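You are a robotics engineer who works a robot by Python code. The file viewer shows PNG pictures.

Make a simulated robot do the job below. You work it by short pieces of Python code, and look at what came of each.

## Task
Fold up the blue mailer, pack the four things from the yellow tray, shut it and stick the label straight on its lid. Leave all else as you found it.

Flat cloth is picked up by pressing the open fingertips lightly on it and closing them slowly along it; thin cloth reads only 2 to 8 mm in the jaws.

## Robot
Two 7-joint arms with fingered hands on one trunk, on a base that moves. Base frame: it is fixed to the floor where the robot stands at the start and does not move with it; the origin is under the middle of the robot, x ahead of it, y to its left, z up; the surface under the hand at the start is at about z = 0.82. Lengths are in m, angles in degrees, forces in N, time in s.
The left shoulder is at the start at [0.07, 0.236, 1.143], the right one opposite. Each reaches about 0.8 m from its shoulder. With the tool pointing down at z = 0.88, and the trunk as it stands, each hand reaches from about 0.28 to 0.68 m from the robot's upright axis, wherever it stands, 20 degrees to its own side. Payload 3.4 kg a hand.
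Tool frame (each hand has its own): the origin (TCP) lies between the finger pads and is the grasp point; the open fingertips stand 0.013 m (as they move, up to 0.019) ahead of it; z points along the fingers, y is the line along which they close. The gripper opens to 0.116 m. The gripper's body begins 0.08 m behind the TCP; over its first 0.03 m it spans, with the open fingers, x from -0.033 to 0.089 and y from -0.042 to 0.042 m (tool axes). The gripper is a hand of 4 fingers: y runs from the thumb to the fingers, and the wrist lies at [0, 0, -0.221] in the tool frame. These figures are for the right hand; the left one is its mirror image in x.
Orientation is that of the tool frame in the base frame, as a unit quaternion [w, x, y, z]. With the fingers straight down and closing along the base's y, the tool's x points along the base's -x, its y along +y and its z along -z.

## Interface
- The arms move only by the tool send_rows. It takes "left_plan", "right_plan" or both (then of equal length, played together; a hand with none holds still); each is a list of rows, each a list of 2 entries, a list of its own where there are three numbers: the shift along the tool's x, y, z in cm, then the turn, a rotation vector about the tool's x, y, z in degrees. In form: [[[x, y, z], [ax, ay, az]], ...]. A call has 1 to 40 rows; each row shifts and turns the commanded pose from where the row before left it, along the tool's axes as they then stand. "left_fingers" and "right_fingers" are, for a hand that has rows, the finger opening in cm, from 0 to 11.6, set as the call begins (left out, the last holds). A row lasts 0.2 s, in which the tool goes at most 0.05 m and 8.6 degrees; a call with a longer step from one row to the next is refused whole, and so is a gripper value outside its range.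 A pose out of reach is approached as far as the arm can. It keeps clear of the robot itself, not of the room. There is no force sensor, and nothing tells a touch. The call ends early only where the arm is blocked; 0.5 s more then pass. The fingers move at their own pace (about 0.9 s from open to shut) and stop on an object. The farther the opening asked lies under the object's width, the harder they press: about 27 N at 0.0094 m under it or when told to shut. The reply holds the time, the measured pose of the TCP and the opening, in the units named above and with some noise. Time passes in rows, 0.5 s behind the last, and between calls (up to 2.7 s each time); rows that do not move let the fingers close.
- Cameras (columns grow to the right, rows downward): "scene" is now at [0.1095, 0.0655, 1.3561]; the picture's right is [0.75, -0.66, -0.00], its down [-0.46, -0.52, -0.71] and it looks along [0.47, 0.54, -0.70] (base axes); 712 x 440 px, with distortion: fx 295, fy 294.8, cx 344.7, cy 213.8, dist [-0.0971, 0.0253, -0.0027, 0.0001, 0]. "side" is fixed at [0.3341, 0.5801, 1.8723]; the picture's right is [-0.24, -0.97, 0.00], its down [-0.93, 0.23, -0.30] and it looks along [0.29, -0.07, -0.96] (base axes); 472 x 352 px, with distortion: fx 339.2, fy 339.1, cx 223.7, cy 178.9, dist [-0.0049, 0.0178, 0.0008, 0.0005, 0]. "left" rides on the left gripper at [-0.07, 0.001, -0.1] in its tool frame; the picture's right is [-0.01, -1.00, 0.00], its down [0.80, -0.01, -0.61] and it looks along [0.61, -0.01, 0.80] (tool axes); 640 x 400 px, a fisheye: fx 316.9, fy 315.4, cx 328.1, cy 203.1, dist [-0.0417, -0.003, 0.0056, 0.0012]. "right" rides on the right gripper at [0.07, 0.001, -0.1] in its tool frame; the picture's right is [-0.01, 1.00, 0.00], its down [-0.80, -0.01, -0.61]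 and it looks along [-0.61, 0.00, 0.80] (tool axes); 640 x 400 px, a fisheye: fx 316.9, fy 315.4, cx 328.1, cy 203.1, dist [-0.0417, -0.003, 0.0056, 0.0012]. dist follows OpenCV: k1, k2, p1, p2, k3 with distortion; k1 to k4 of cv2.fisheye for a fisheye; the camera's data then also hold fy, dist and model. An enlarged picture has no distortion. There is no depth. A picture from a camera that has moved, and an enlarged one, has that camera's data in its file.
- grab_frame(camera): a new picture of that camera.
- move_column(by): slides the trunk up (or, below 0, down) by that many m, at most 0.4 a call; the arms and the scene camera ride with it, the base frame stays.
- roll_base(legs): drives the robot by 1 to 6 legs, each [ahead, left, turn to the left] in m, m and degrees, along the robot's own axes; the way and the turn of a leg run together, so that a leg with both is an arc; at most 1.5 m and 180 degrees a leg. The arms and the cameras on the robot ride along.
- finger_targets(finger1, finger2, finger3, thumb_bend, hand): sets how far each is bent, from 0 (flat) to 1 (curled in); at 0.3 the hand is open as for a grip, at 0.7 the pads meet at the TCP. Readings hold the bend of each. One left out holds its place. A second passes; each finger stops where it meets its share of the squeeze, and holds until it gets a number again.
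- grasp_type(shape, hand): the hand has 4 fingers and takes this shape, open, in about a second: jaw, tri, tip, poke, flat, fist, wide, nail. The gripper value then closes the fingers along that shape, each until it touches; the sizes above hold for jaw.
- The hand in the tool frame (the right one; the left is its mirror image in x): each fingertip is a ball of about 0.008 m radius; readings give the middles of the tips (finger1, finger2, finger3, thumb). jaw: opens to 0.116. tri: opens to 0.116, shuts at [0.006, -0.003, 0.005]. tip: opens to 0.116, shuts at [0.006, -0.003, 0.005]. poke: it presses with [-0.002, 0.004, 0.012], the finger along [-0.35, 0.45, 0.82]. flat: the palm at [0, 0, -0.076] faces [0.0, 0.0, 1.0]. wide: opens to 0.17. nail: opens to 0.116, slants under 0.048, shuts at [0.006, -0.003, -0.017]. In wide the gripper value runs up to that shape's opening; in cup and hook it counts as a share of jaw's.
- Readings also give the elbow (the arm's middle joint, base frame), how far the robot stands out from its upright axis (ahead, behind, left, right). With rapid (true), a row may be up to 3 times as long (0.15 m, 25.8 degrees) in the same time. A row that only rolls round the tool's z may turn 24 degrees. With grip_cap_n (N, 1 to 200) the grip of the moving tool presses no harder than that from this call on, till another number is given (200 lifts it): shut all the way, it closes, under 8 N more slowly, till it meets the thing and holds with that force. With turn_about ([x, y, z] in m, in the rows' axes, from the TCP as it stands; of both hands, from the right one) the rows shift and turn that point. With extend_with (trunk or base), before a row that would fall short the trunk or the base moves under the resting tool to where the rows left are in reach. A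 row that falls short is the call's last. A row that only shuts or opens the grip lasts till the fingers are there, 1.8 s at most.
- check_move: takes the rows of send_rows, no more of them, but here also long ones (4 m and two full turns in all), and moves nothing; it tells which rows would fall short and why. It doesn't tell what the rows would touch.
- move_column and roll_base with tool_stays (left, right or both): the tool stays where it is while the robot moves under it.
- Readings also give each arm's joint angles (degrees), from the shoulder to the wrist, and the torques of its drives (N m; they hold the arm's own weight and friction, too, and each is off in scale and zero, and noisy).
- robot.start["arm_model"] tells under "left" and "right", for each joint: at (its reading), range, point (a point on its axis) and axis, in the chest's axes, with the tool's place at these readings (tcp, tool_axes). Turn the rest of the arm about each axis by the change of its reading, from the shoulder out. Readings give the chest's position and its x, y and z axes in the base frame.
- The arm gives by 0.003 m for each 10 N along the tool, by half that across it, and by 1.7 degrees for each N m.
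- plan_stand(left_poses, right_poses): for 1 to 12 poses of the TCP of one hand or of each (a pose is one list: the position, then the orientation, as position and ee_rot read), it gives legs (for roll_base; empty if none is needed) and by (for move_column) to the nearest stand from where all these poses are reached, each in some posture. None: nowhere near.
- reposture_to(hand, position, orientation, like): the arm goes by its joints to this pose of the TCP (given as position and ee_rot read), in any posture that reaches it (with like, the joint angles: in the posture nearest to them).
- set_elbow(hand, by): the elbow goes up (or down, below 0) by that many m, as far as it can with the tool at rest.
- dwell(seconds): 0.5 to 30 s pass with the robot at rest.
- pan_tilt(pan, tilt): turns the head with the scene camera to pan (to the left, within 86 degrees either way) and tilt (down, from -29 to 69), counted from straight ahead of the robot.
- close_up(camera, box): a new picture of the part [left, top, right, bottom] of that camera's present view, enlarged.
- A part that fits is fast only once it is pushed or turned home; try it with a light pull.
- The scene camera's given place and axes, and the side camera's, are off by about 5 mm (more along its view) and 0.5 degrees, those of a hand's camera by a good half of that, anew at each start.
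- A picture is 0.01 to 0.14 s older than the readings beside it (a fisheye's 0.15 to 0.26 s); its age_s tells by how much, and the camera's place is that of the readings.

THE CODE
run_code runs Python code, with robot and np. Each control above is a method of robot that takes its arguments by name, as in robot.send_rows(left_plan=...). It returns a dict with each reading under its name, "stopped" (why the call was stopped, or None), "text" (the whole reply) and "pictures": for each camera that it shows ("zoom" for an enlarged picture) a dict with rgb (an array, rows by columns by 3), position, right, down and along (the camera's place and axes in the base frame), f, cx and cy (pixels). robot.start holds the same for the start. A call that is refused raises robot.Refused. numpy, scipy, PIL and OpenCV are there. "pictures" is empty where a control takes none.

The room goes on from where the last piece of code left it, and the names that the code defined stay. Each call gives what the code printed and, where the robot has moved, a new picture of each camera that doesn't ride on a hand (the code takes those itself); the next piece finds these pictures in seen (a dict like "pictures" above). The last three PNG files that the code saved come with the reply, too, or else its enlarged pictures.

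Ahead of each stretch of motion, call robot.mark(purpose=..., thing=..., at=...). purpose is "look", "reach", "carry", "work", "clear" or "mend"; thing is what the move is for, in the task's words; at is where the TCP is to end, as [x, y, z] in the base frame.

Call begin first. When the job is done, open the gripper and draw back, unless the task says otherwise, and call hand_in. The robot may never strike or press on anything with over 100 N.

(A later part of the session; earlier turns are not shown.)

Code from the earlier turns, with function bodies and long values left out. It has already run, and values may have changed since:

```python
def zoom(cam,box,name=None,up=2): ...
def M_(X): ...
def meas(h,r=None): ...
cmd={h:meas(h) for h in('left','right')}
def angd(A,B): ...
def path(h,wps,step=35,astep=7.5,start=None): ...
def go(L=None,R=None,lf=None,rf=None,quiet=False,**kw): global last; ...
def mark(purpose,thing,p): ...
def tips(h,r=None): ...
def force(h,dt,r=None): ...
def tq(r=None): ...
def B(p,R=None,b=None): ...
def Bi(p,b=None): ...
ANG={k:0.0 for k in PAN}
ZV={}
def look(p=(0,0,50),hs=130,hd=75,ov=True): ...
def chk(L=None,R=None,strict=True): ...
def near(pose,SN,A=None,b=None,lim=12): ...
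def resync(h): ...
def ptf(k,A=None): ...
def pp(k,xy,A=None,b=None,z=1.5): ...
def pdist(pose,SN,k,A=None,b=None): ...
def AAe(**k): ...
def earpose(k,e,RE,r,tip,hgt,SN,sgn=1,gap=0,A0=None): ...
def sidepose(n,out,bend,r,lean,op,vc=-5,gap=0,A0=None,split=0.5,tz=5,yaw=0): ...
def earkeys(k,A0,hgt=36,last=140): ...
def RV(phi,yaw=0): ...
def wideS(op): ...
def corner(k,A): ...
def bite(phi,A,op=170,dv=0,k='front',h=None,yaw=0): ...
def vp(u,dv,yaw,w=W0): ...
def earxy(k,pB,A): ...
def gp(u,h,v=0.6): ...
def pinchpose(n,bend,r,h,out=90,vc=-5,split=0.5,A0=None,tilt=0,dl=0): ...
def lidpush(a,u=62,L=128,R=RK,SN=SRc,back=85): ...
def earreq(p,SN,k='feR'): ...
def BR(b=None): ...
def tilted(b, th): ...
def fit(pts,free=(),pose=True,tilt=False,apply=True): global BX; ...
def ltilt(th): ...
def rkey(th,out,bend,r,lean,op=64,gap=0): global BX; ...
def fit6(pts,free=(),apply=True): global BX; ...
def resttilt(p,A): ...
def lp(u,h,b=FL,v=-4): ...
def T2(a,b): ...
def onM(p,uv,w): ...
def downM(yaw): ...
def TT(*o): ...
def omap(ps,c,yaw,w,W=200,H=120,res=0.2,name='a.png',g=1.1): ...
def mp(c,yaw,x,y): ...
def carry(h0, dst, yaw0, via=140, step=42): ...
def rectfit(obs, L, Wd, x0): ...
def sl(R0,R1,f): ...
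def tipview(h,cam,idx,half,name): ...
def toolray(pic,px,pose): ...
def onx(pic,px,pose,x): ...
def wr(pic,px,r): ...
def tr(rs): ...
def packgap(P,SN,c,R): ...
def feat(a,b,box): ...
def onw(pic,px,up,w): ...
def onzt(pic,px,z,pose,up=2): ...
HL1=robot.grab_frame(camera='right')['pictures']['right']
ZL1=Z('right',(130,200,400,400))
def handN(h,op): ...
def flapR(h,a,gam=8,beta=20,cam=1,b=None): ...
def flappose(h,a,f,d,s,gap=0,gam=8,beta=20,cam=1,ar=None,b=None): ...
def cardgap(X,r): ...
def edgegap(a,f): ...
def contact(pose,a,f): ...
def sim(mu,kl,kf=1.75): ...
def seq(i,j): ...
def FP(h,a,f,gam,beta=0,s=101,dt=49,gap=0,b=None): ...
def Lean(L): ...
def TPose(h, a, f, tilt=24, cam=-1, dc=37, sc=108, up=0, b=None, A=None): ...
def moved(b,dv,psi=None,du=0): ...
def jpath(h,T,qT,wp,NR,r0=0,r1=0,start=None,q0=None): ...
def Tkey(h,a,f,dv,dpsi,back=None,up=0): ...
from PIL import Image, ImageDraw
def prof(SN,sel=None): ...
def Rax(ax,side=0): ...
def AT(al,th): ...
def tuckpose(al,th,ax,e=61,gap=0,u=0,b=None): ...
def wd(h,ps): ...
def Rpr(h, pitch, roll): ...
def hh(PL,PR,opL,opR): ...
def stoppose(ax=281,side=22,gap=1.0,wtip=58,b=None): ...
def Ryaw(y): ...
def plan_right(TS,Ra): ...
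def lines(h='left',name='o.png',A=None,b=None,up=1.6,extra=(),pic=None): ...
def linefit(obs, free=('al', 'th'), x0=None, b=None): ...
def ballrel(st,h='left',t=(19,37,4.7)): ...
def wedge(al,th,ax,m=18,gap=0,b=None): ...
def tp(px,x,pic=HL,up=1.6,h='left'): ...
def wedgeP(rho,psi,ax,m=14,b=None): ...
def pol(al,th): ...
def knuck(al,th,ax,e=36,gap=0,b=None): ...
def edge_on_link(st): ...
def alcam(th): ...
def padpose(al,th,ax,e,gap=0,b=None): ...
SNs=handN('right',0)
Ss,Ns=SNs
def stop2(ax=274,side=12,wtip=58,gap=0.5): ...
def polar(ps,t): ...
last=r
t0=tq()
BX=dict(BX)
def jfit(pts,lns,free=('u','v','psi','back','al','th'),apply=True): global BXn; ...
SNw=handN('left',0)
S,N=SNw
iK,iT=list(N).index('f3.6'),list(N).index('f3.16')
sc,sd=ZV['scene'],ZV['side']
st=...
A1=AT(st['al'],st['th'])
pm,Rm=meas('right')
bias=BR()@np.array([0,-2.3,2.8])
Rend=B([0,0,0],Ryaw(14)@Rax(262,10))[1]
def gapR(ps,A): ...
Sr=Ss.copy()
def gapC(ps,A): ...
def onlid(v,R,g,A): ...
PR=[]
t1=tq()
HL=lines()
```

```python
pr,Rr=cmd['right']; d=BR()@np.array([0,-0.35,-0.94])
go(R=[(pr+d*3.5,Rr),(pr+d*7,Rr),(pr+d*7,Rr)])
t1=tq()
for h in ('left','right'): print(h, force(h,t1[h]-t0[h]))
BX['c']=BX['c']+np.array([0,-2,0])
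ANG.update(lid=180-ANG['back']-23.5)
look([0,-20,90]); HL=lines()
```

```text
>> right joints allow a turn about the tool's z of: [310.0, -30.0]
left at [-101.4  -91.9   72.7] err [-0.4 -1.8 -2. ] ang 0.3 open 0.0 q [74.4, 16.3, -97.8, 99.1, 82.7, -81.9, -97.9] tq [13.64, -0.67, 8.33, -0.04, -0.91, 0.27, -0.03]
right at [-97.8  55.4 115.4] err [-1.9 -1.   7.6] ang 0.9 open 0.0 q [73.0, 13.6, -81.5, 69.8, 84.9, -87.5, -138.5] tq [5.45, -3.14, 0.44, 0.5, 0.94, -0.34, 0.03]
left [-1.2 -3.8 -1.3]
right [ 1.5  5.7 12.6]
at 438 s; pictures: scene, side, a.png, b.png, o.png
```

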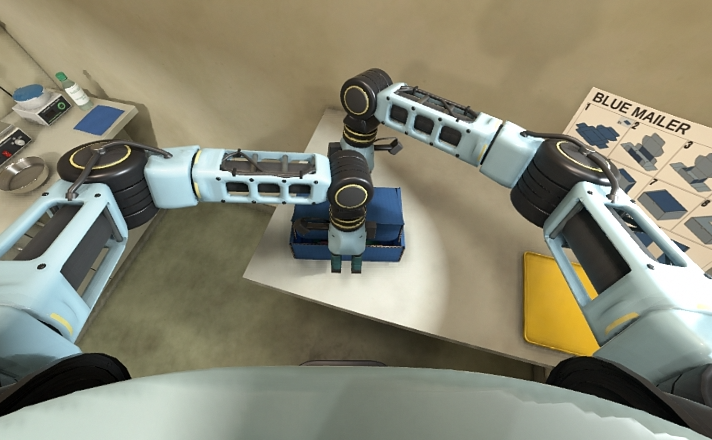

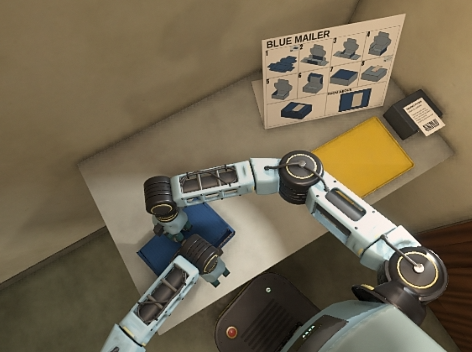

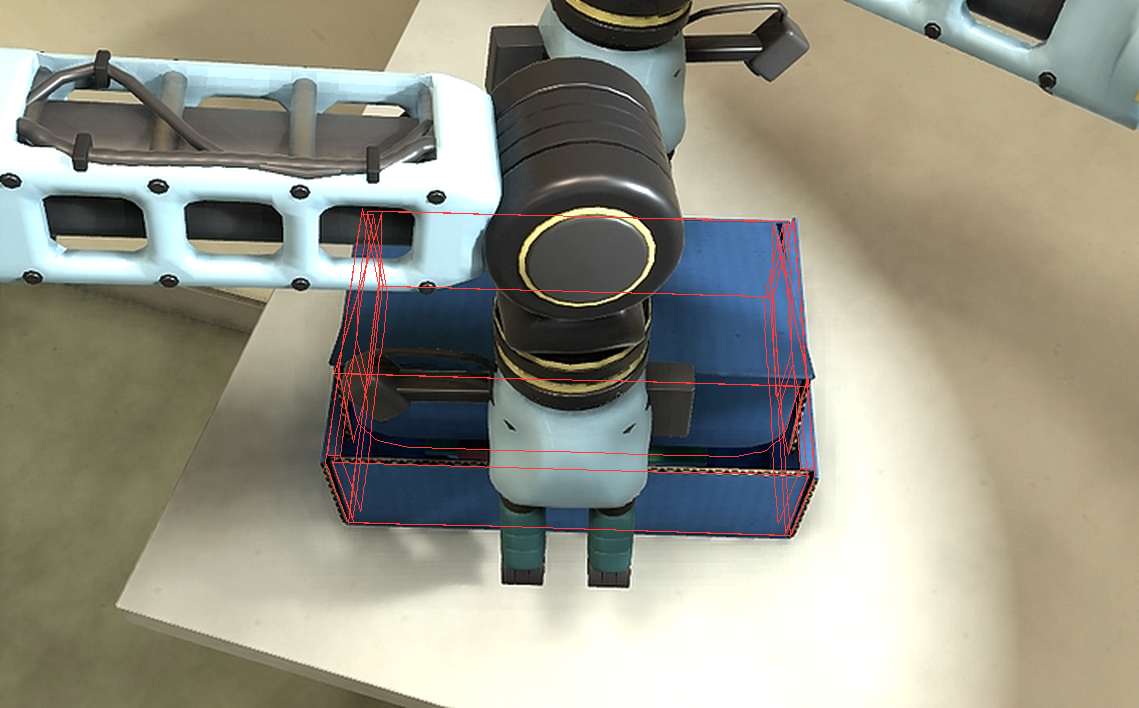

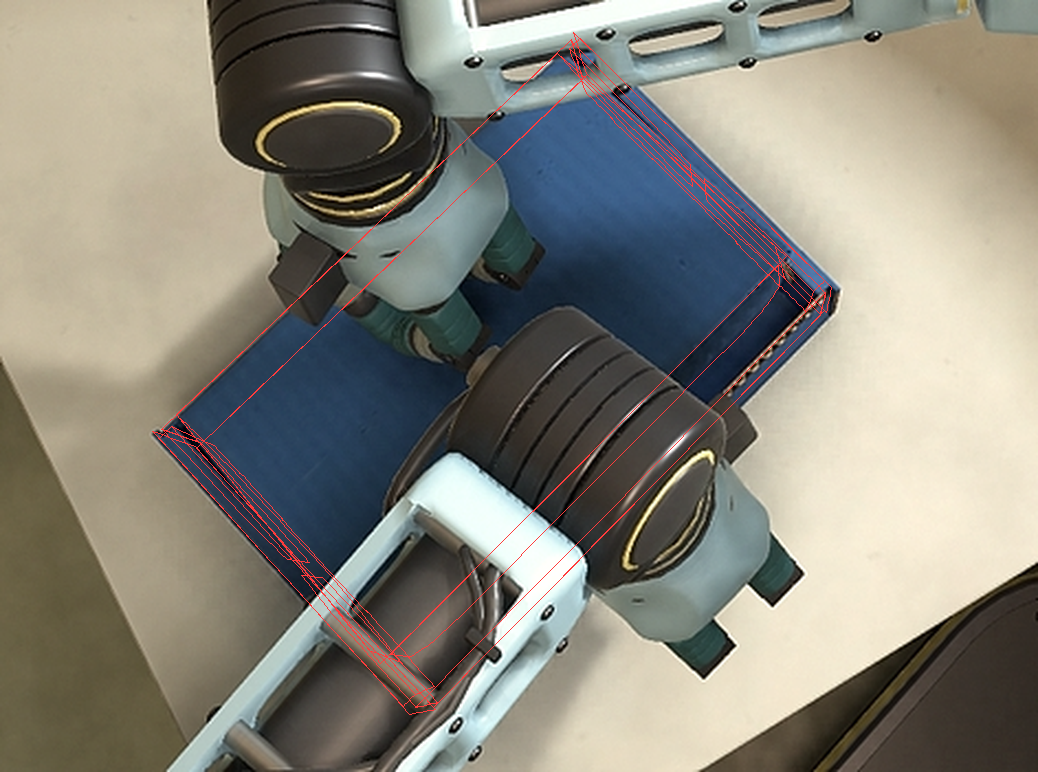

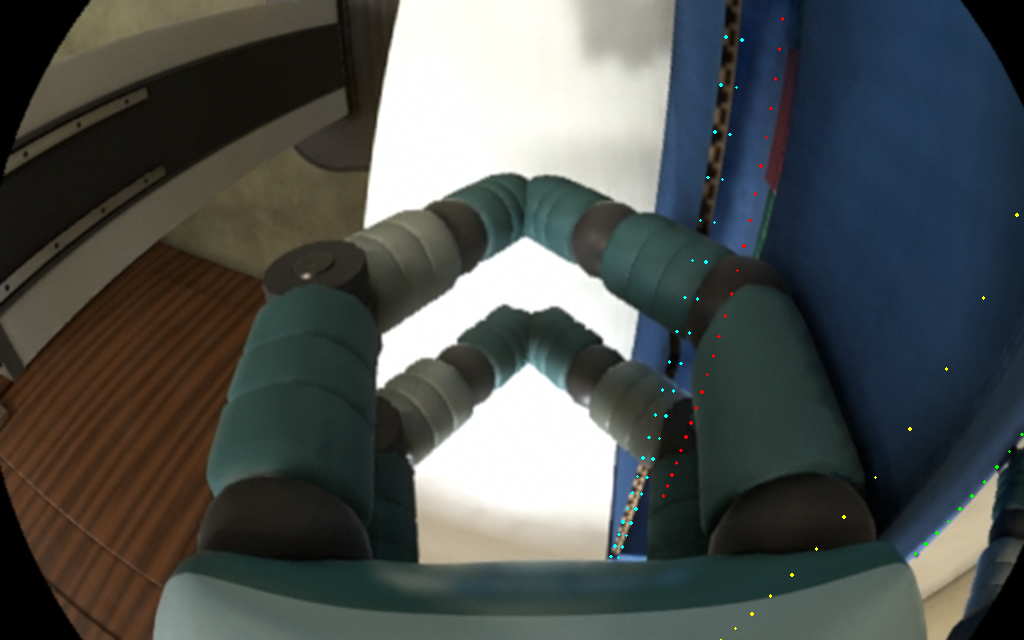

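```python
sc,sd=ZV['scene'],ZV['side']
st=linefit([(HL,1.6,'tuck',368.7,0,(791,110)),(sc,1.6,'lid',300,0,(815,377)),(sc,1.6,'lid',300,0,(331,364)),(sc,1.6,'tuck',368.7,0,(720,446)),(sd,2.2,'lid',300,0,(784,253)),(HL,1.6,'lid',300,0,(965,440))],x0={'al':25,'th':114})
A1=AT(st['al'],st['th']); ANG.update(lid=A1['lid'],tuck=st['th'])
print(near(meas('left'),SNw,A1,lim=25)); ballrel(st,t=(19,S[iK,1],S[iK,2]))
for th in (105,102,100): print(th,np.round(Bi(pp('tuck',(0,368.7),AT(st['al'],th),None,0)),1))
```

```text
{'al': 25.9, 'th': 114.3, 'dv': 0.0} res [ 1.2  4.3  4.6 -3.1  5.6 -2.9]
{'front': (3.5, 'th.10'), 'lid': (4.7, 'palm'), 'tuck': (1.2, 'f3.6')}
ball e 44.2 height 11.2 ball [ 18.5 -72.6  97.9] tip [ -0. -62.  73.] crease [  0.  -60.2 141.7]
105 [  0.  -73.1  74.5]
102 [ -0.  -76.6  75.3]
100 [ -0.  -78.9  76. ]
at 438 s; pictures: none, as the robot has not moved
```

```python
pr,Rr=cmd['right']; pl,Rl=cmd['left']; f=BR()@np.array([0,-1.,0])
go(R=[(pr+d*x,Rr) for x in (2.5,5,7,7)],L=[(pl+f*x,Rl) for x in (1,3,5,5)])
t1=tq()
for h in ('left','right'): print(h, force(h,t1[h]-t0[h]))
ANG.update(lid=180-ANG['back']-19,tuck=112)
look([0,-20,90]); HL=lines()
```

```text
>> left joints allow a turn about the tool's z of: [70.0, -280.0]
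  >> right joints allow a turn about the tool's z of: [310.0, -30.0]
left at [-101.7  -96.3   73.4] err [-0.5 -1.1 -1.3] ang 0.5 open 0.0 q [74.4, 16.5, -97.9, 100.0, 82.5, -81.9, -97.2] tq [14.17, -0.22, 8.94, -1.01, -1.14, 0.11, -0.01]
right at [-98.1  52.5 110.8] err [-2.2 -1.4  9.6] ang 0.9 open 0.0 q [72.5, 13.5, -81.7, 69.8, 84.5, -87.2, -138.4] tq [3.26, -2.34, -1.01, 0.37, 0.75, -0.17, 0.06]
left [-0.4 -5.3 -2.6]
right [ 2.2  5.4 17.8]
at 439 s; pictures: scene, side, a.png, b.png, o.png
```

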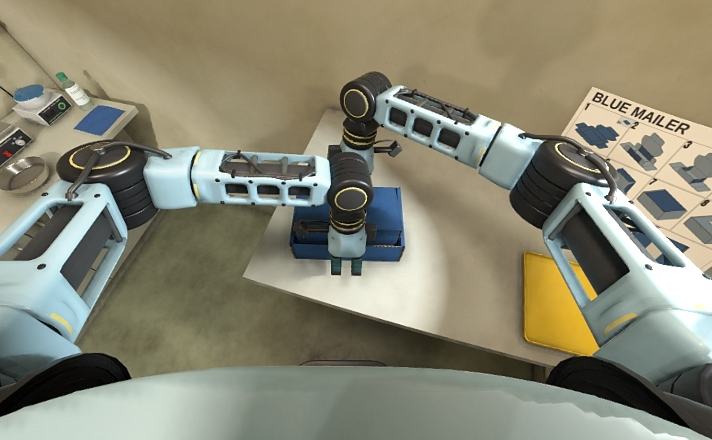

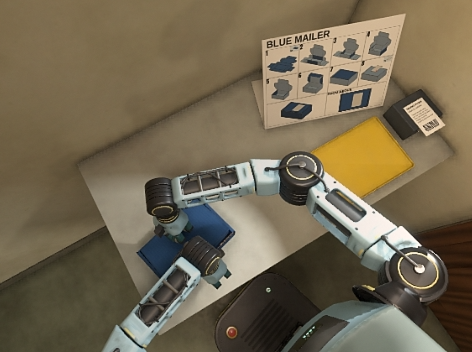

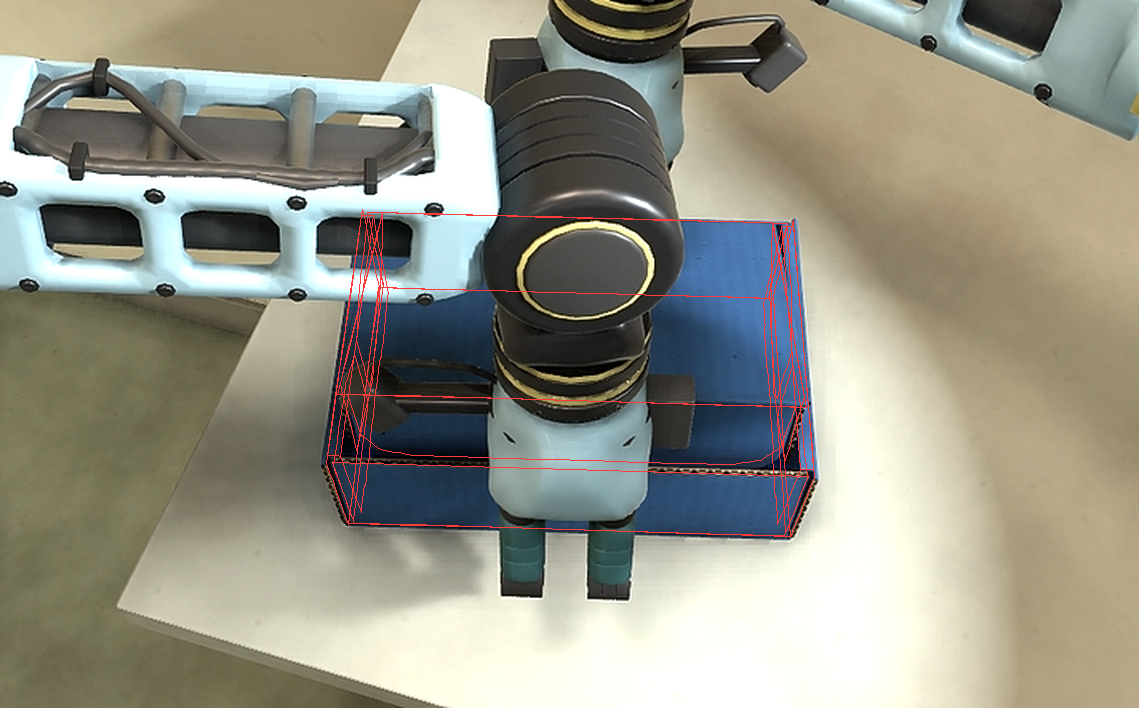

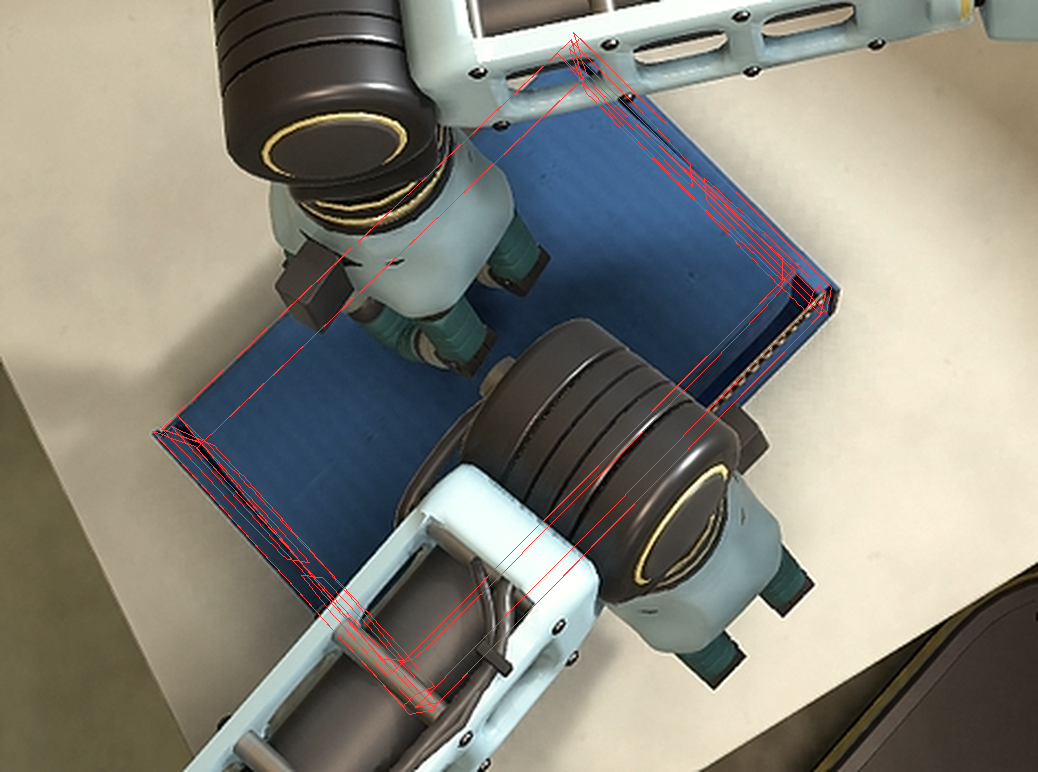

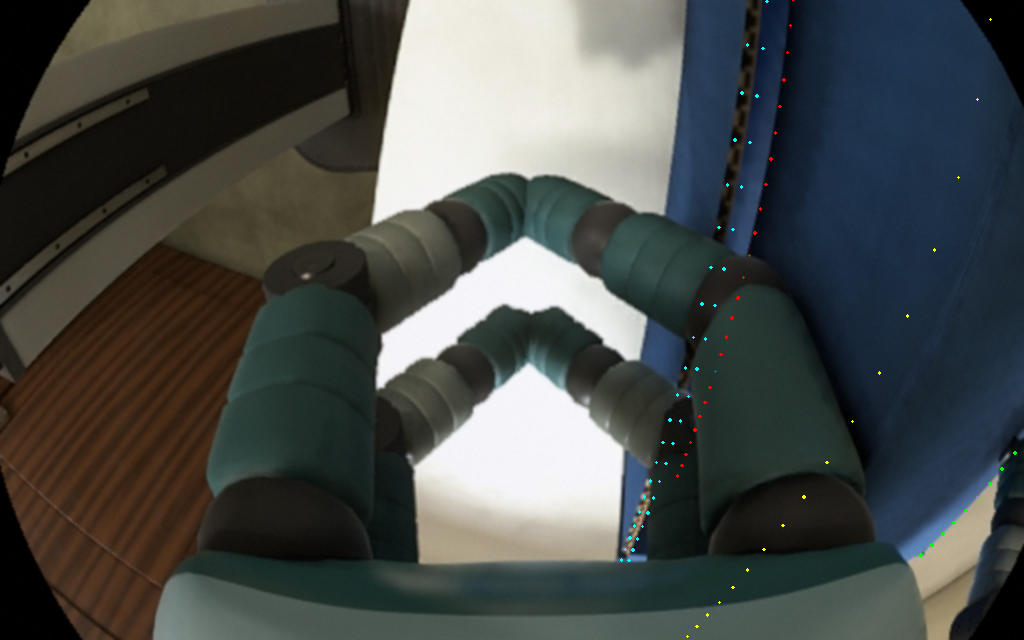

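```python
ZS=zoom('side',[385,80,460,145],'z.png',2)
im=Image.fromarray(ZL1['rgb']); im.save('zl.png')
Image.fromarray(HL1['rgb']).resize((1024,640),Image.LANCZOS).save('hl.png')
print(ZL1['rgb'].shape, M_(np.array(ZL1['position'])), M_(np.array(HL1['position'])))
```

```text
(640, 640, 3) [ 469.2684 -315.8118  163.4295] [ 470.1879 -314.5195  163.2   ]
at 439 s; pictures: z.png, zl.png, hl.png
```

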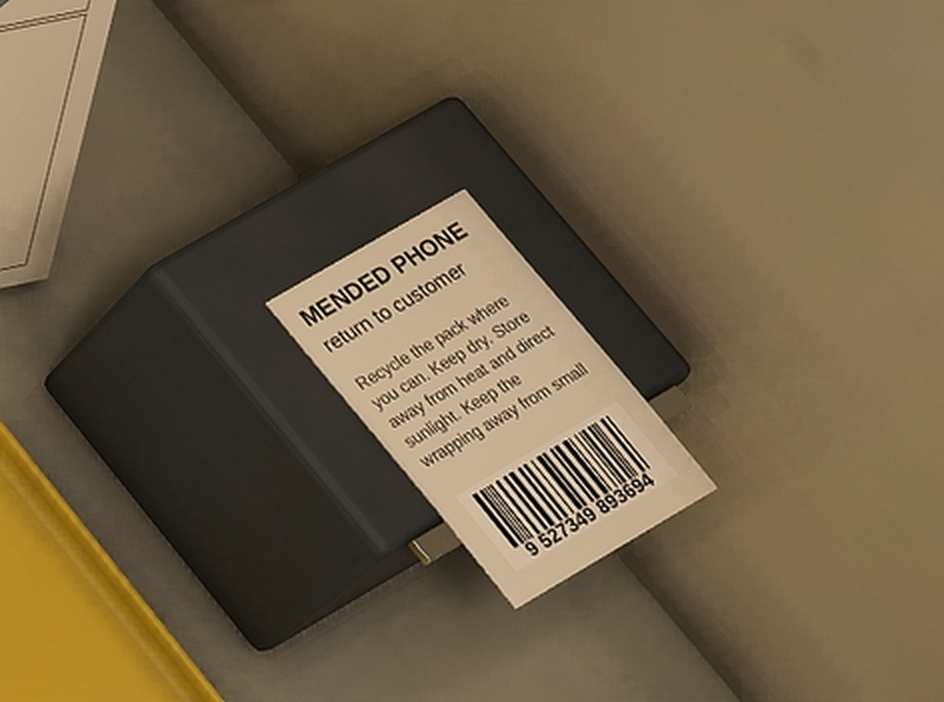

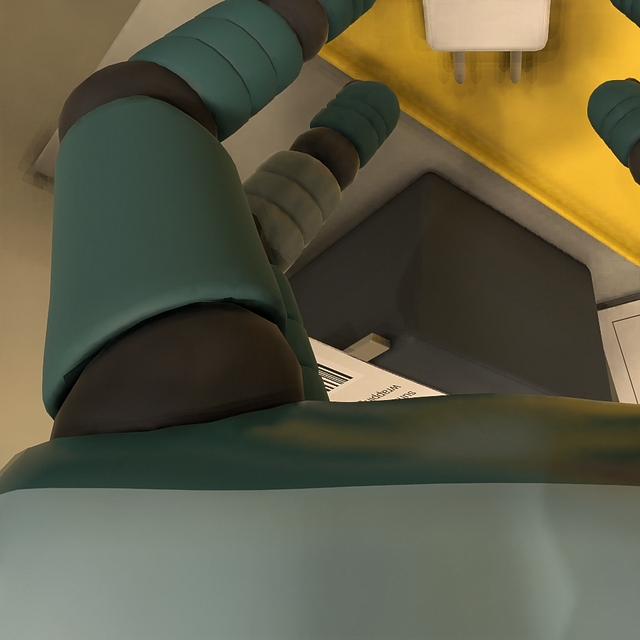

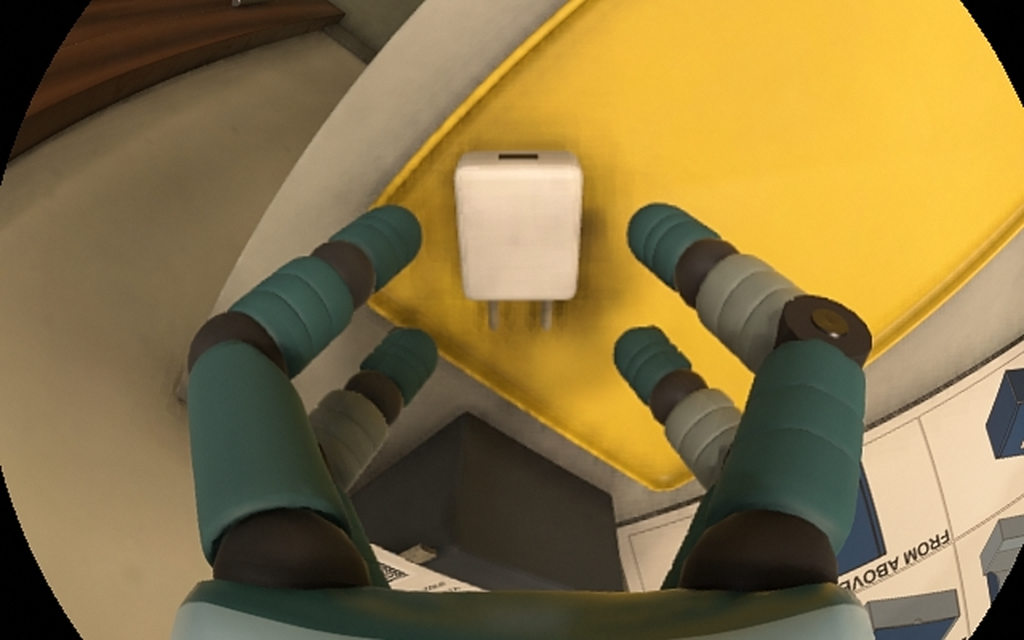

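```python
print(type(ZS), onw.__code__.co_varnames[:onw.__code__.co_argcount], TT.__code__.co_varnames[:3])
def ow(px,w,pic=ZS,up=2): return np.round(onw(pic,px,up,w),1)
for w in (78,82,86):
    C=[ow(p,w) for p in ((266,302),(466,190),(718,488),(516,609))]
    print(w,C,[round(np.linalg.norm(C[i]-C[(i+1)%4]),1) for i in range(4)])
E=[ow(p,0) for p in ((160,5),(297,172),(625,557),(740,700))]; print('edge',E)
print('disp bottom',ow((46,384),0),ow((262,650),0)); 
for w in (74,78,82): print('top',w,ow((152,266),w),ow((456,98),w),ow((690,372),w),ow((380,552),w),'bar',ow((410,545),w),ow((428,564),w),ow((690,408),w))
# heights from two views
print(TT((ZS,(428,564),2),(ZL1,(389,346),1)))
print(TT((ZS,(262,650),2),(ZL1,(431,171),1)))
z=zoom('side',[262,18,402,128],'card.png',2)
```

```text
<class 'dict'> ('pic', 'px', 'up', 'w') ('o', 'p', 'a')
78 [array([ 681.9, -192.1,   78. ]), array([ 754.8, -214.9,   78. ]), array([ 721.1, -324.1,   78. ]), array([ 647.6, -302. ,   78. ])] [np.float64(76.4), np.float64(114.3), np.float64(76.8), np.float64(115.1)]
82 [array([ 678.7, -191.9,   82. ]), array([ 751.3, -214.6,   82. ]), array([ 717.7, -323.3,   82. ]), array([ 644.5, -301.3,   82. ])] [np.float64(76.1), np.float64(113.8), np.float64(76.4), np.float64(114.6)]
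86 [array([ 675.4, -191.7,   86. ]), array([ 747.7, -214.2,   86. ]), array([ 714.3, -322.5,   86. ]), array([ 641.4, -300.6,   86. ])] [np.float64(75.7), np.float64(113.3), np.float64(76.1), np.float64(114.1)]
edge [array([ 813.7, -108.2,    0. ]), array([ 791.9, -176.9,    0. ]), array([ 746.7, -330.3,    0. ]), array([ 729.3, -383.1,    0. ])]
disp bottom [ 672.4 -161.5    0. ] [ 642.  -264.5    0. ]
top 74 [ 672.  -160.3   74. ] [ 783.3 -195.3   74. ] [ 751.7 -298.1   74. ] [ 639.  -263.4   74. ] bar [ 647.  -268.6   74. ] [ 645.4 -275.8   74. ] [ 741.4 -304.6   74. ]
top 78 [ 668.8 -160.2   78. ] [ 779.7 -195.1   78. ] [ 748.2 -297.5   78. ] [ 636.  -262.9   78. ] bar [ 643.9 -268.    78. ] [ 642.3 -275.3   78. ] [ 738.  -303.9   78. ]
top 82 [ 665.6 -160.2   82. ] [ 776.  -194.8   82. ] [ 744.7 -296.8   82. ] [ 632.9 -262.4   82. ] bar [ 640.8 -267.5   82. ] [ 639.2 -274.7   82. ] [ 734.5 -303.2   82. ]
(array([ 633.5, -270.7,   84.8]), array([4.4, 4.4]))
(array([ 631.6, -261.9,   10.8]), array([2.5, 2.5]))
at 439 s; pictures: card.png
```

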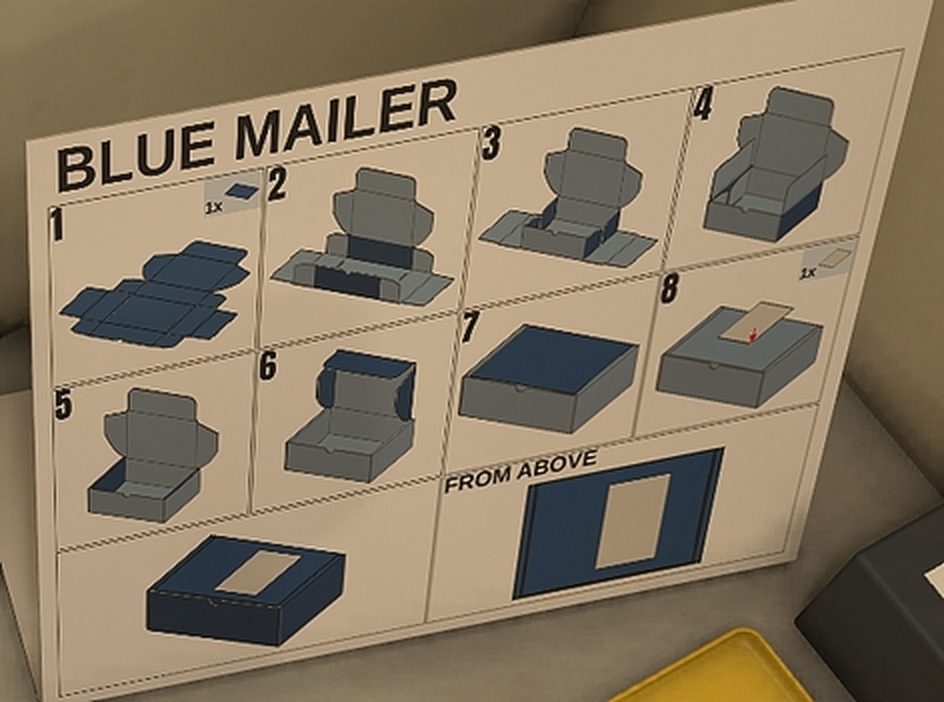

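```python
ZR=zoom('side',[342,120,472,352],'z.png',2)
r=robot.grab_frame(camera='left')['pictures']['left']
Image.fromarray(r['rgb']).resize((1280,800),Image.LANCZOS).save('hl.png'); HLr=r
print(ZR['rgb'].shape)
```

```text
(351, 472, 3)
at 439 s; pictures: z.png, hl.png
```

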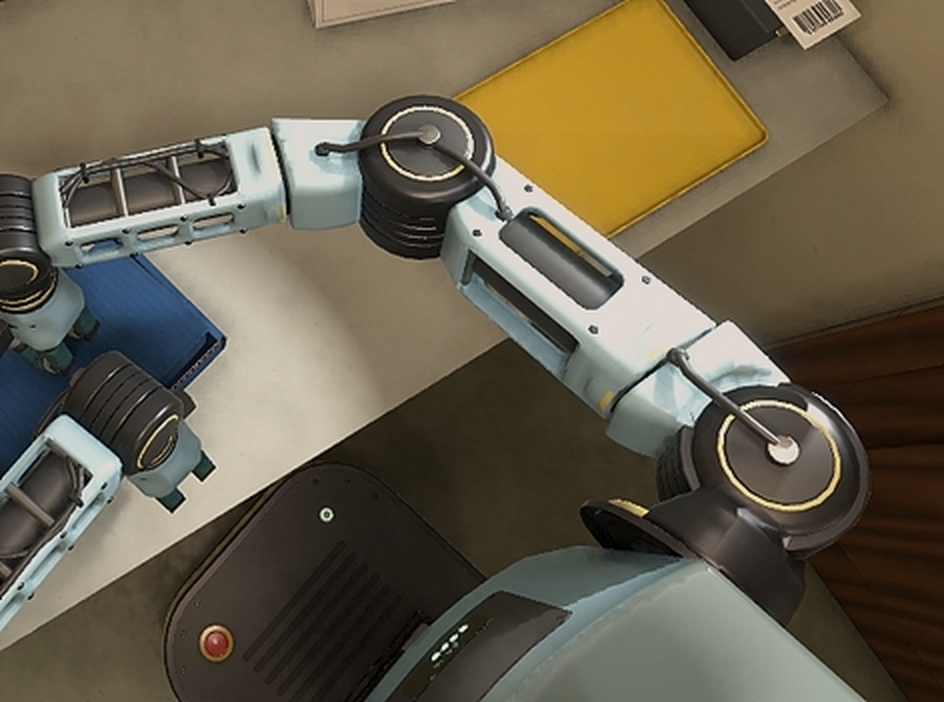

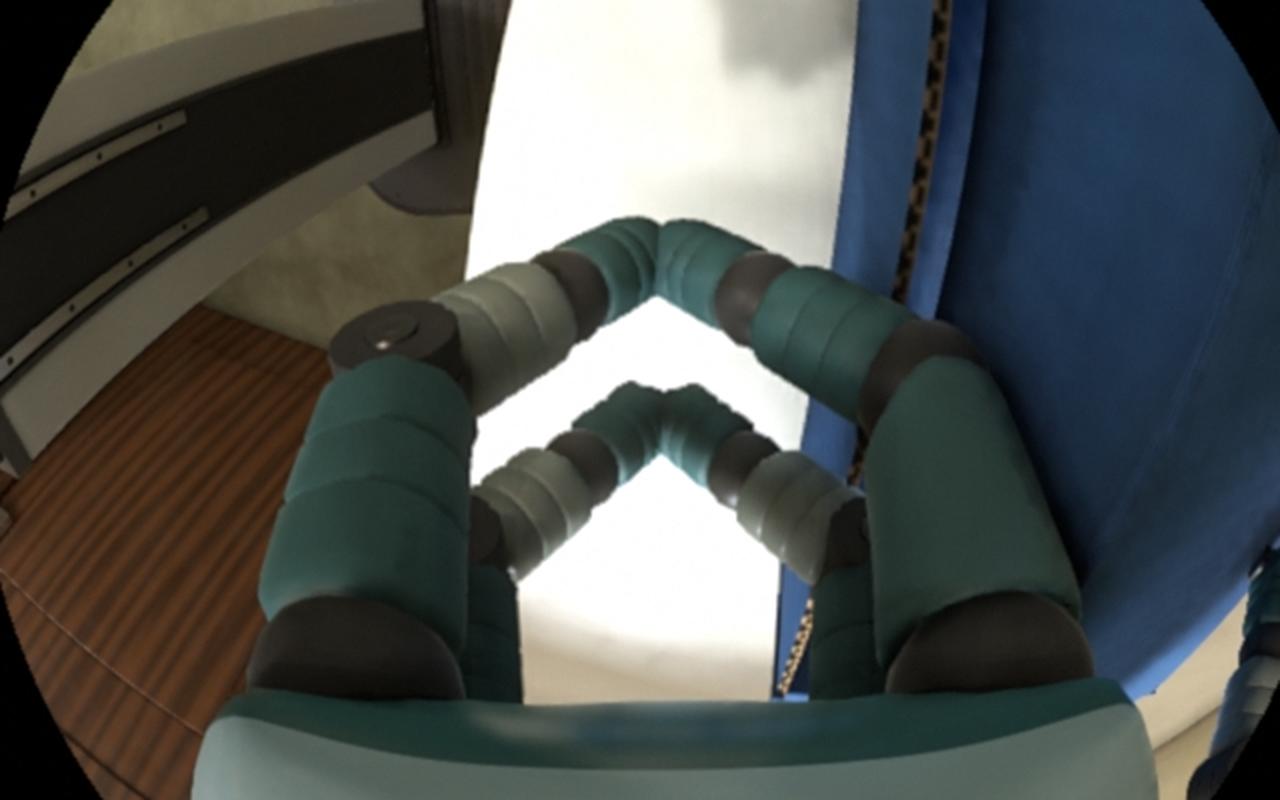

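```python
F=[ow(p,-817.5,ZR) for p in ((806,566),(905,700))]; print(F)
e0=np.array([746.7,-330.3]); ed=np.array([0.292,0.956]); en=np.array([0.956,-0.292])
def wallgap(X): return -(np.asarray(X)[...,:2]-e0)@en
print([round(wallgap(f)) for f in F],[round((f[:2]-e0)@ed) for f in F])
for px in ((775,344),(944,296)):
    for w in np.arange(-800,400,5):
        X=ow(px,w,ZR)
        if wallgap(X)>wallgap(F[0]): print(px,X,round((X[:2]-e0)@ed)); break
print('corner',ow((889,102),0,ZR),(ow((889,102),0,ZR)[:2]-e0)@ed)
LD=np.array([0.298,0.9546,0]); LS=np.array([0.9546,-0.298,0])
LE=np.array([684,-313,78.])
def Rlab(pitch,yaw):
    z=Ryaw(-yaw)@LD*np.cos(np.radians(pitch))+np.array([0,0,-np.sin(np.radians(pitch))])
    x=Ryaw(-yaw)@(-LS); y=np.cross(z,x)
    return np.c_[x,y,z]
for pitch,yaw in ((10,0),(15,8),(25,8),(35,8)):
    R=Rlab(pitch,yaw); ps=(LE+LD*11-R[:,2]*4,R)
    X=ps[0]+SNs[0][:,:3]@R.T
    print(pitch,yaw,round(wd('right',ps)),'wall',round((wallgap(X)-SNs[0][:,3]).min()),'low',round((X[:,2]-SNs[0][:,3]).min()),np.round(R[:,1],2))
print(last['trunk travel left (down, up)'])
```

```text
[array([ 523.5, -982.8, -817.5]), array([  458.1, -1216.5,  -817.5])]
[23, 17] [-689, -931]
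(775, 344) [ 632.6 -619.4 -460. ] -310
(944, 296) [ 633.2 -615.4 -100. ] -306
corner [ 717.7 -417.     0. ] -91.35319999999999
10 0 598 wall 7 low 38 [0.05 0.17 0.98]
15 8 562 wall 22 low 41 [0.11 0.23 0.97]
25 8 546 wall 21 low 49 [0.18 0.38 0.91]
35 8 536 wall 19 low 58 [0.25 0.52 0.82]
[-0.75, 0.19]
at 439 s; pictures: none, as the robot has not moved
```

```python
A20=AT(20,98); ANG.update(lid=A20['lid'],tuck=98)
RL=Rlab(25,8)
PRE=(LE+LD*11-RL[:,2]*4-RL[:,2]*62+np.array([0,0,-8]),RL)
print(np.round(PRE[0]))
def Rm_(pitch,roll,yaw): return Ryaw(yaw)@Rpr('right',pitch,roll)
print(angd(Rm_(25,-90,-25.3),RL), angd(Rm_(98,90,12),cmd['right'][1]))
pr,Rr=cmd['right']
wp=[(pr+np.array([2,6,16]),Rr,16),(pr+np.array([25,10,55]),Rm_(96,80,8),40),(np.array([60,20,195.]),Rm_(88,52,0),45),(np.array([230,-90,200.]),Rm_(70,8,-10),45),(np.array([420,-250,185.]),Rm_(48,-42,-22),45),(np.array([585,-365,135.]),Rm_(30,-80,-26),45),(PRE[0],RL,35)]
PRt=[cmd['right']]*2+path('right',wp,astep=8.4)
LL=[(-129,75,260),(-136,84,260),(-138,112,261),(-134,142,263),(-116,160,265),(-88,164,267),(-60,158,268),(-49,146,268),(-48,132,268),(-48,118,268),(-48,106,268),(-48,98,268),(-48,92,268)]
PLt=[B([0,v,w],Rax(ax)) for v,w,ax in LL]
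n=len(PRt); print(n)
PLt2=(PLt+[PLt[-1]]*30)[:n]
print([near(x,SNw,A20,lim=10) for x in PLt[1:8]])
print(hh(PLt2,PRt,0,0))
SR24=handN('right',26)[0]
print([round(wd('right',x)) for x in PRt])
print('card',[round(min(cardgap(X,r_) for X,r_ in zip(x[0]+SR24[:,:3]@x[1].T,SR24[:,3]))) for x in PRt[::3]])
print('wall',[round((wallgap(x[0]+SR24[:,:3]@x[1].T)-SR24[:,3]).min()) for x in PRt[-6:]],'low',[round(((x[0]+SR24[:,:3]@x[1].T)[:,2]-SR24[:,3]).min()) for x in PRt[::2]])
chk(L=PLt2,R=PRt,strict=False)
```

```text
[ 662. -357.   98.]
0.036942213566708494 10.000100388538302
36
[{}, {}, {}, {}, {}, {}, {'lid': (1.3, 'f1.nail'), 'tuck': (3.7, 'f1.nail')}]
[53, 59, 68, 76, 62, 36, 7, -6, 5, 23, 37, 55, 75, 98, 122, 147, 174, 201, 229, 259, 289, 318, 346, 374, 403, 432, 462, 492, 520, 547, 575, 603, 632, 651, 671, 692]
[512, 512, 513, 514, 508, 504, 502, 477, 453, 430, 409, 389, 360, 332, 306, 282, 260, 241, 226, 210, 200, 196, 198, 206, 217, 232, 249, 281, 314, 347, 381, 413, 445, 474, 503, 531]
card [395, 398, 410, 362, 307, 279, 263, 268, 276, 275, 263, 244]
wall [161, 130, 100, 76, 52, 29] low [77, 85, 107, 136, 153, 169, 176, 175, 174, 175, 169, 162, 156, 150, 132, 116, 100, 74]
36 rows: right hand would fall short: row 19, 20, 21, 22 (row 19: joint 4 at its end (1 is at the shoulder); short by 0.02 m and 6.0 degrees; another posture of the arm reaches the last pose; with extend_with the robot looks for a place from which the rows are in reach)
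at 439 s; pictures: scene, side
```

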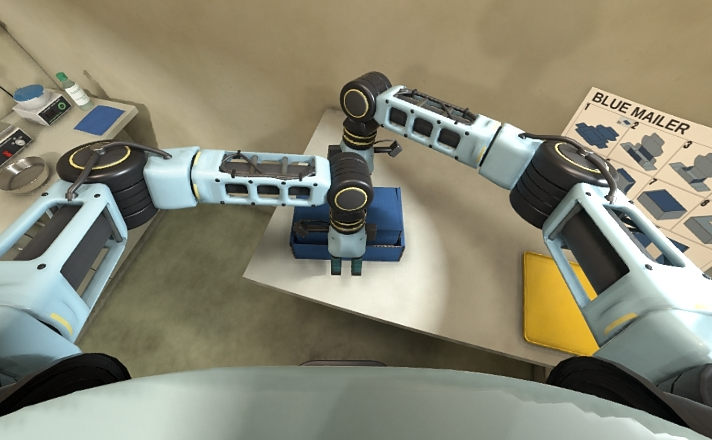

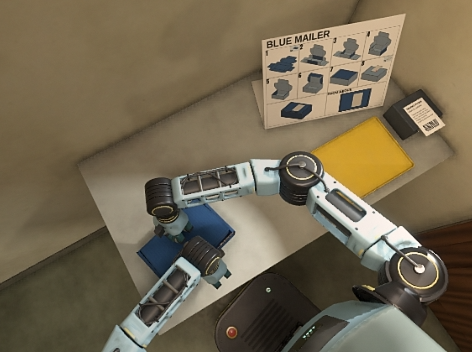

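```python
wp=[(pr+np.array([2,6,18]),Rr,18),(pr+np.array([40,14,55]),Rm_(96,84,10),30),(np.array([70,60,190.]),Rm_(88,62,2),48),(np.array([270,-15,195.]),Rm_(72,18,-12),48),(np.array([470,-160,180.]),Rm_(52,-30,-26),48),(np.array([605,-335,135.]),Rm_(32,-76,-30),48),(PRE[0],RL,35)]
PRt=[cmd['right']]*2+path('right',wp,astep=8.5)
LL=[(-129,75,260),(-136,84,260),(-138,102,261),(-137,122,262),(-133,142,263),(-121,156,264),(-103,163,266),(-82,163,267),(-62,157,268),(-50,146,268),(-48,132,268),(-48,118,268),(-48,106,268),(-48,98,268),(-48,92,268)]
PLt=[B([0,v,w],Rax(ax)) for v,w,ax in LL]
n=len(PRt); print(n)
PLt2=(PLt+[PLt[-1]]*30)[:n]
print(hh(PLt2,PRt,0,26)[:14])
print([round(wd('right',x)) for x in PRt])
print('card',[round(min(cardgap(X,r_) for X,r_ in zip(x[0]+SR24[:,:3]@x[1].T,SR24[:,3]))) for x in PRt[::2]])
print('wall',[round((wallgap(x[0]+SR24[:,:3]@x[1].T)-SR24[:,3]).min()) for x in PRt[-6:]],'low',[round(((x[0]+SR24[:,:3]@x[1].T)[:,2]-SR24[:,3]).min()) for x in PRt[::2]])
# dispenser clearance
D0=np.array([639,-263.4,0]); 
def dispgap(X,r):
    q=np.c_[(X-D0)@LS,(X-D0)@LD,X[:,2]]
    lo=np.array([0,-42,0]); hi=np.array([118,108,84])
    return (np.linalg.norm(np.maximum(0,np.maximum(lo-q,q-hi)),axis=1)-r).min()
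print('disp+label',[round(dispgap(x[0]+SR24[:,:3]@x[1].T,SR24[:,3])) for x in PRt[-10:]])
chk(L=PLt2,R=PRt,strict=False)
```

```text
36
[52, 59, 68, 73, 70, 59, 52, 49, 57, 77, 93, 111, 132, 153]
[512, 512, 513, 513, 506, 500, 479, 460, 442, 427, 407, 389, 372, 357, 344, 333, 324, 317, 303, 293, 286, 283, 284, 288, 295, 304, 316, 332, 350, 370, 392, 415, 438, 469, 500, 531]
card [395, 397, 396, 371, 331, 282, 247, 223, 194, 185, 185, 186, 187, 190, 201, 212, 229, 217]
wall [144, 120, 96, 73, 51, 29] low [77, 86, 116, 145, 164, 171, 170, 169, 169, 167, 163, 156, 150, 139, 125, 112, 101, 74]
disp+label [153, 127, 101, 76, 53, 40, 44, 34, 32, 30]
36 rows: every row is in reach
at 439 s; pictures: scene, side
```

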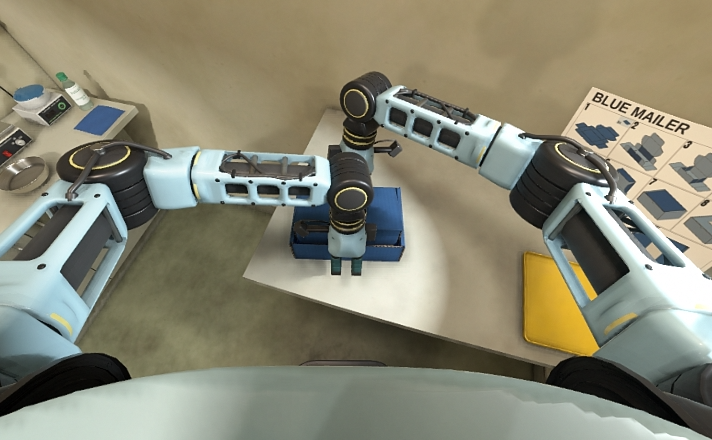

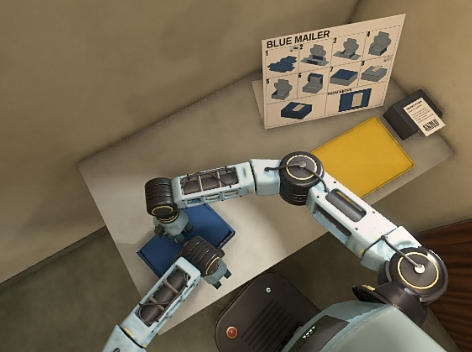

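```python
mark("work","lid of the mailer",PLt[-1][0])
go(L=PLt2[:16],R=PRt[:16])
t1=tq()
print('left', force('left',t1['left']-t0['left']))
ANG.update(lid=180-ANG['back']-0,tuck=90)
look([0,-20,78]); HL=lines()
```

```text
>> left joints allow a turn about the tool's z of: [70.0, -290.0]
  >> right joints allow a turn about the tool's z of: [240.0, -100.0]
left at [-98.1 -24.9  92.3] err [0.6 0.5 0.3] ang 0.1 open 0.0 q [77.4, 15.0, -96.0, 92.6, 79.1, -81.8, -102.6] tq [11.54, -1.53, 5.85, 0.85, -0.25, -0.07, -0.1]
right at [219.3   2.2 194.3] err [-0.7 -1.6  0.6] ang 0.5 open 0.0 q [71.2, 81.1, -73.7, 123.0, 75.6, -79.5, -68.9] tq [6.86, 1.59, 5.56, -0.57, 0.06, 0.14, 0.02]
left [ 0.  -0.2  2.8]
at 443 s; pictures: scene, side, a.png, b.png, o.png
```

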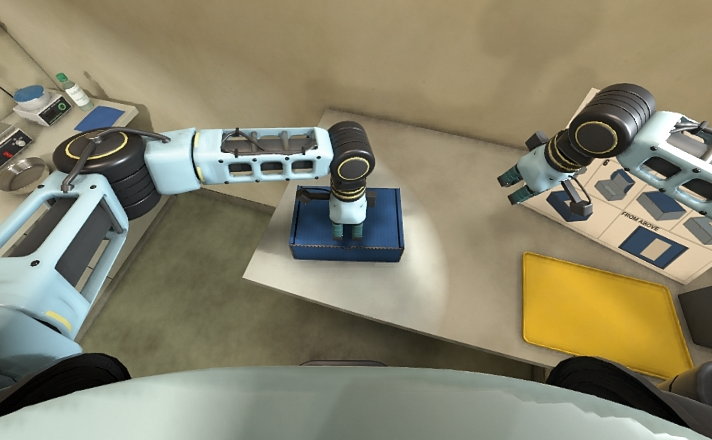

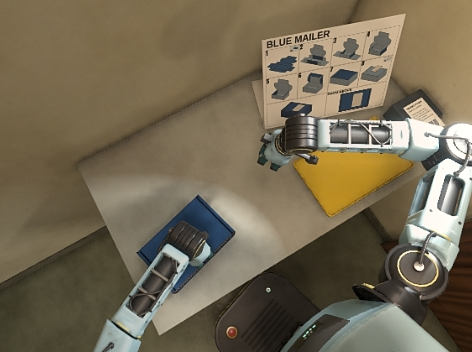

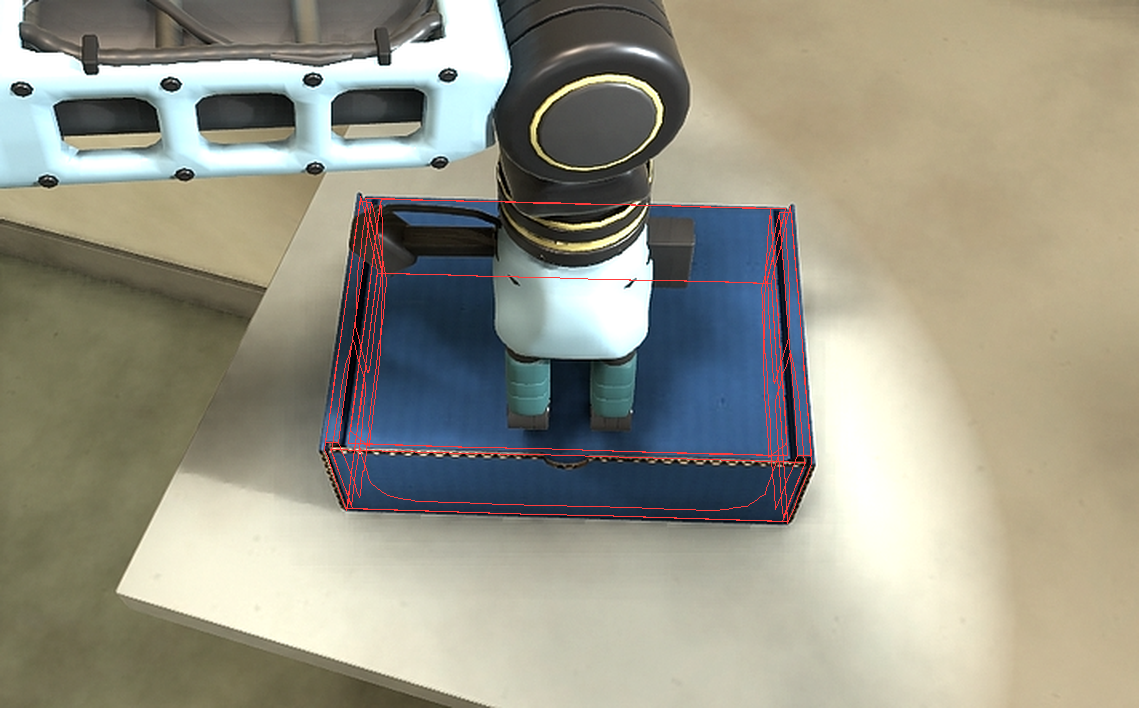

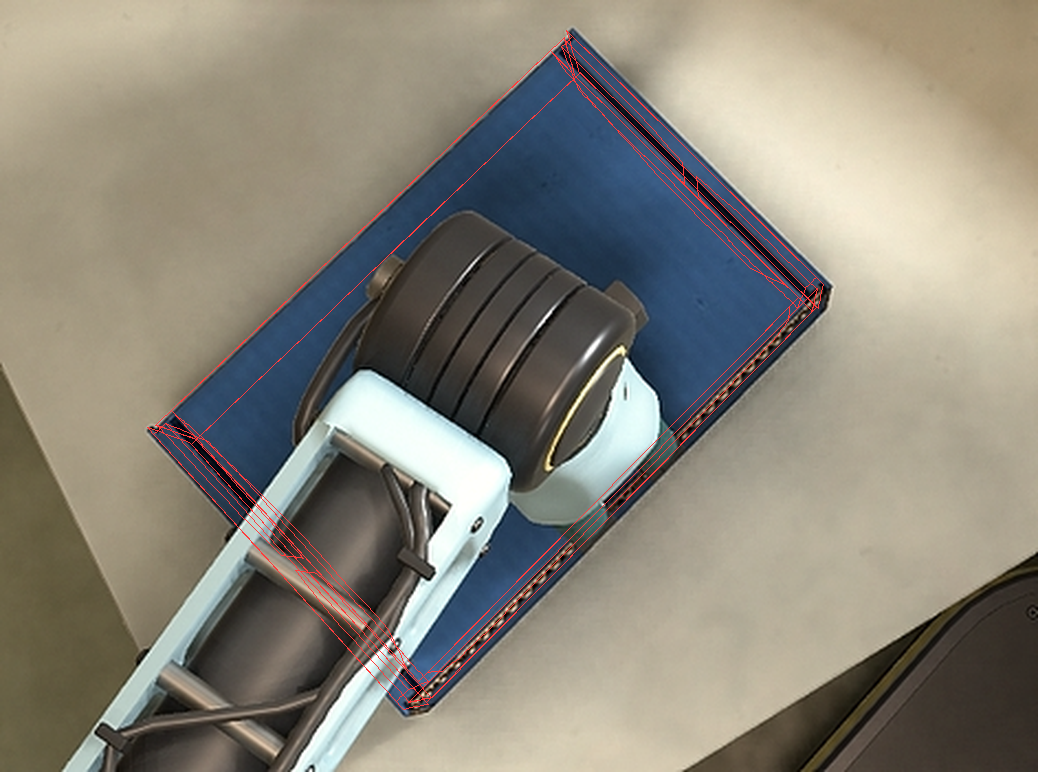

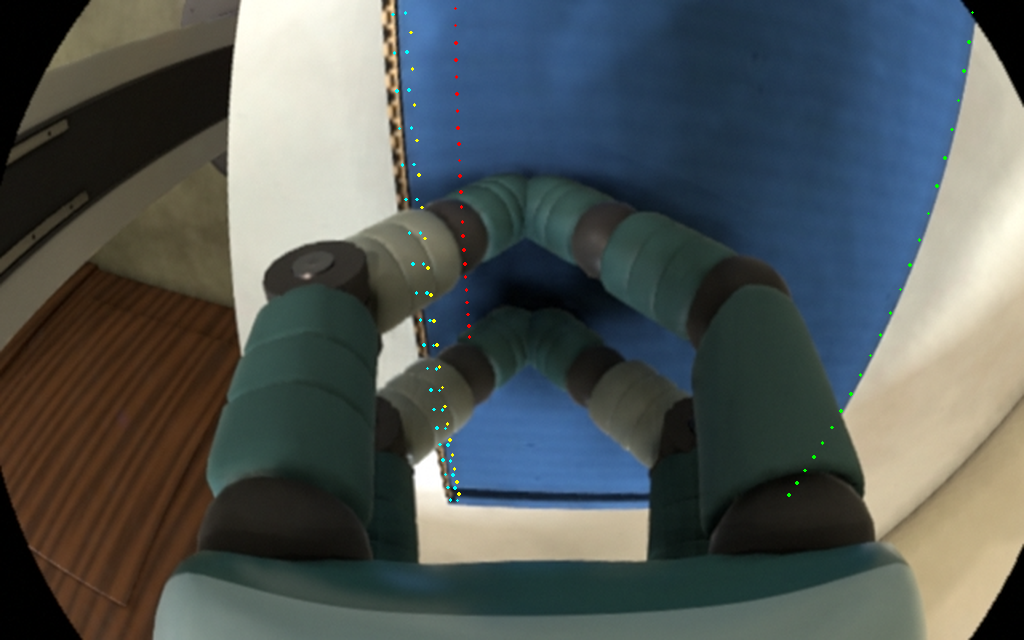

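```python
z1=zoom('scene',[355,225,415,270],'z1.png',2)
z2=zoom('left',[230,260,420,340],'z2.png',2)
```

```text
at 443 s; pictures: z1.png, z2.png
```

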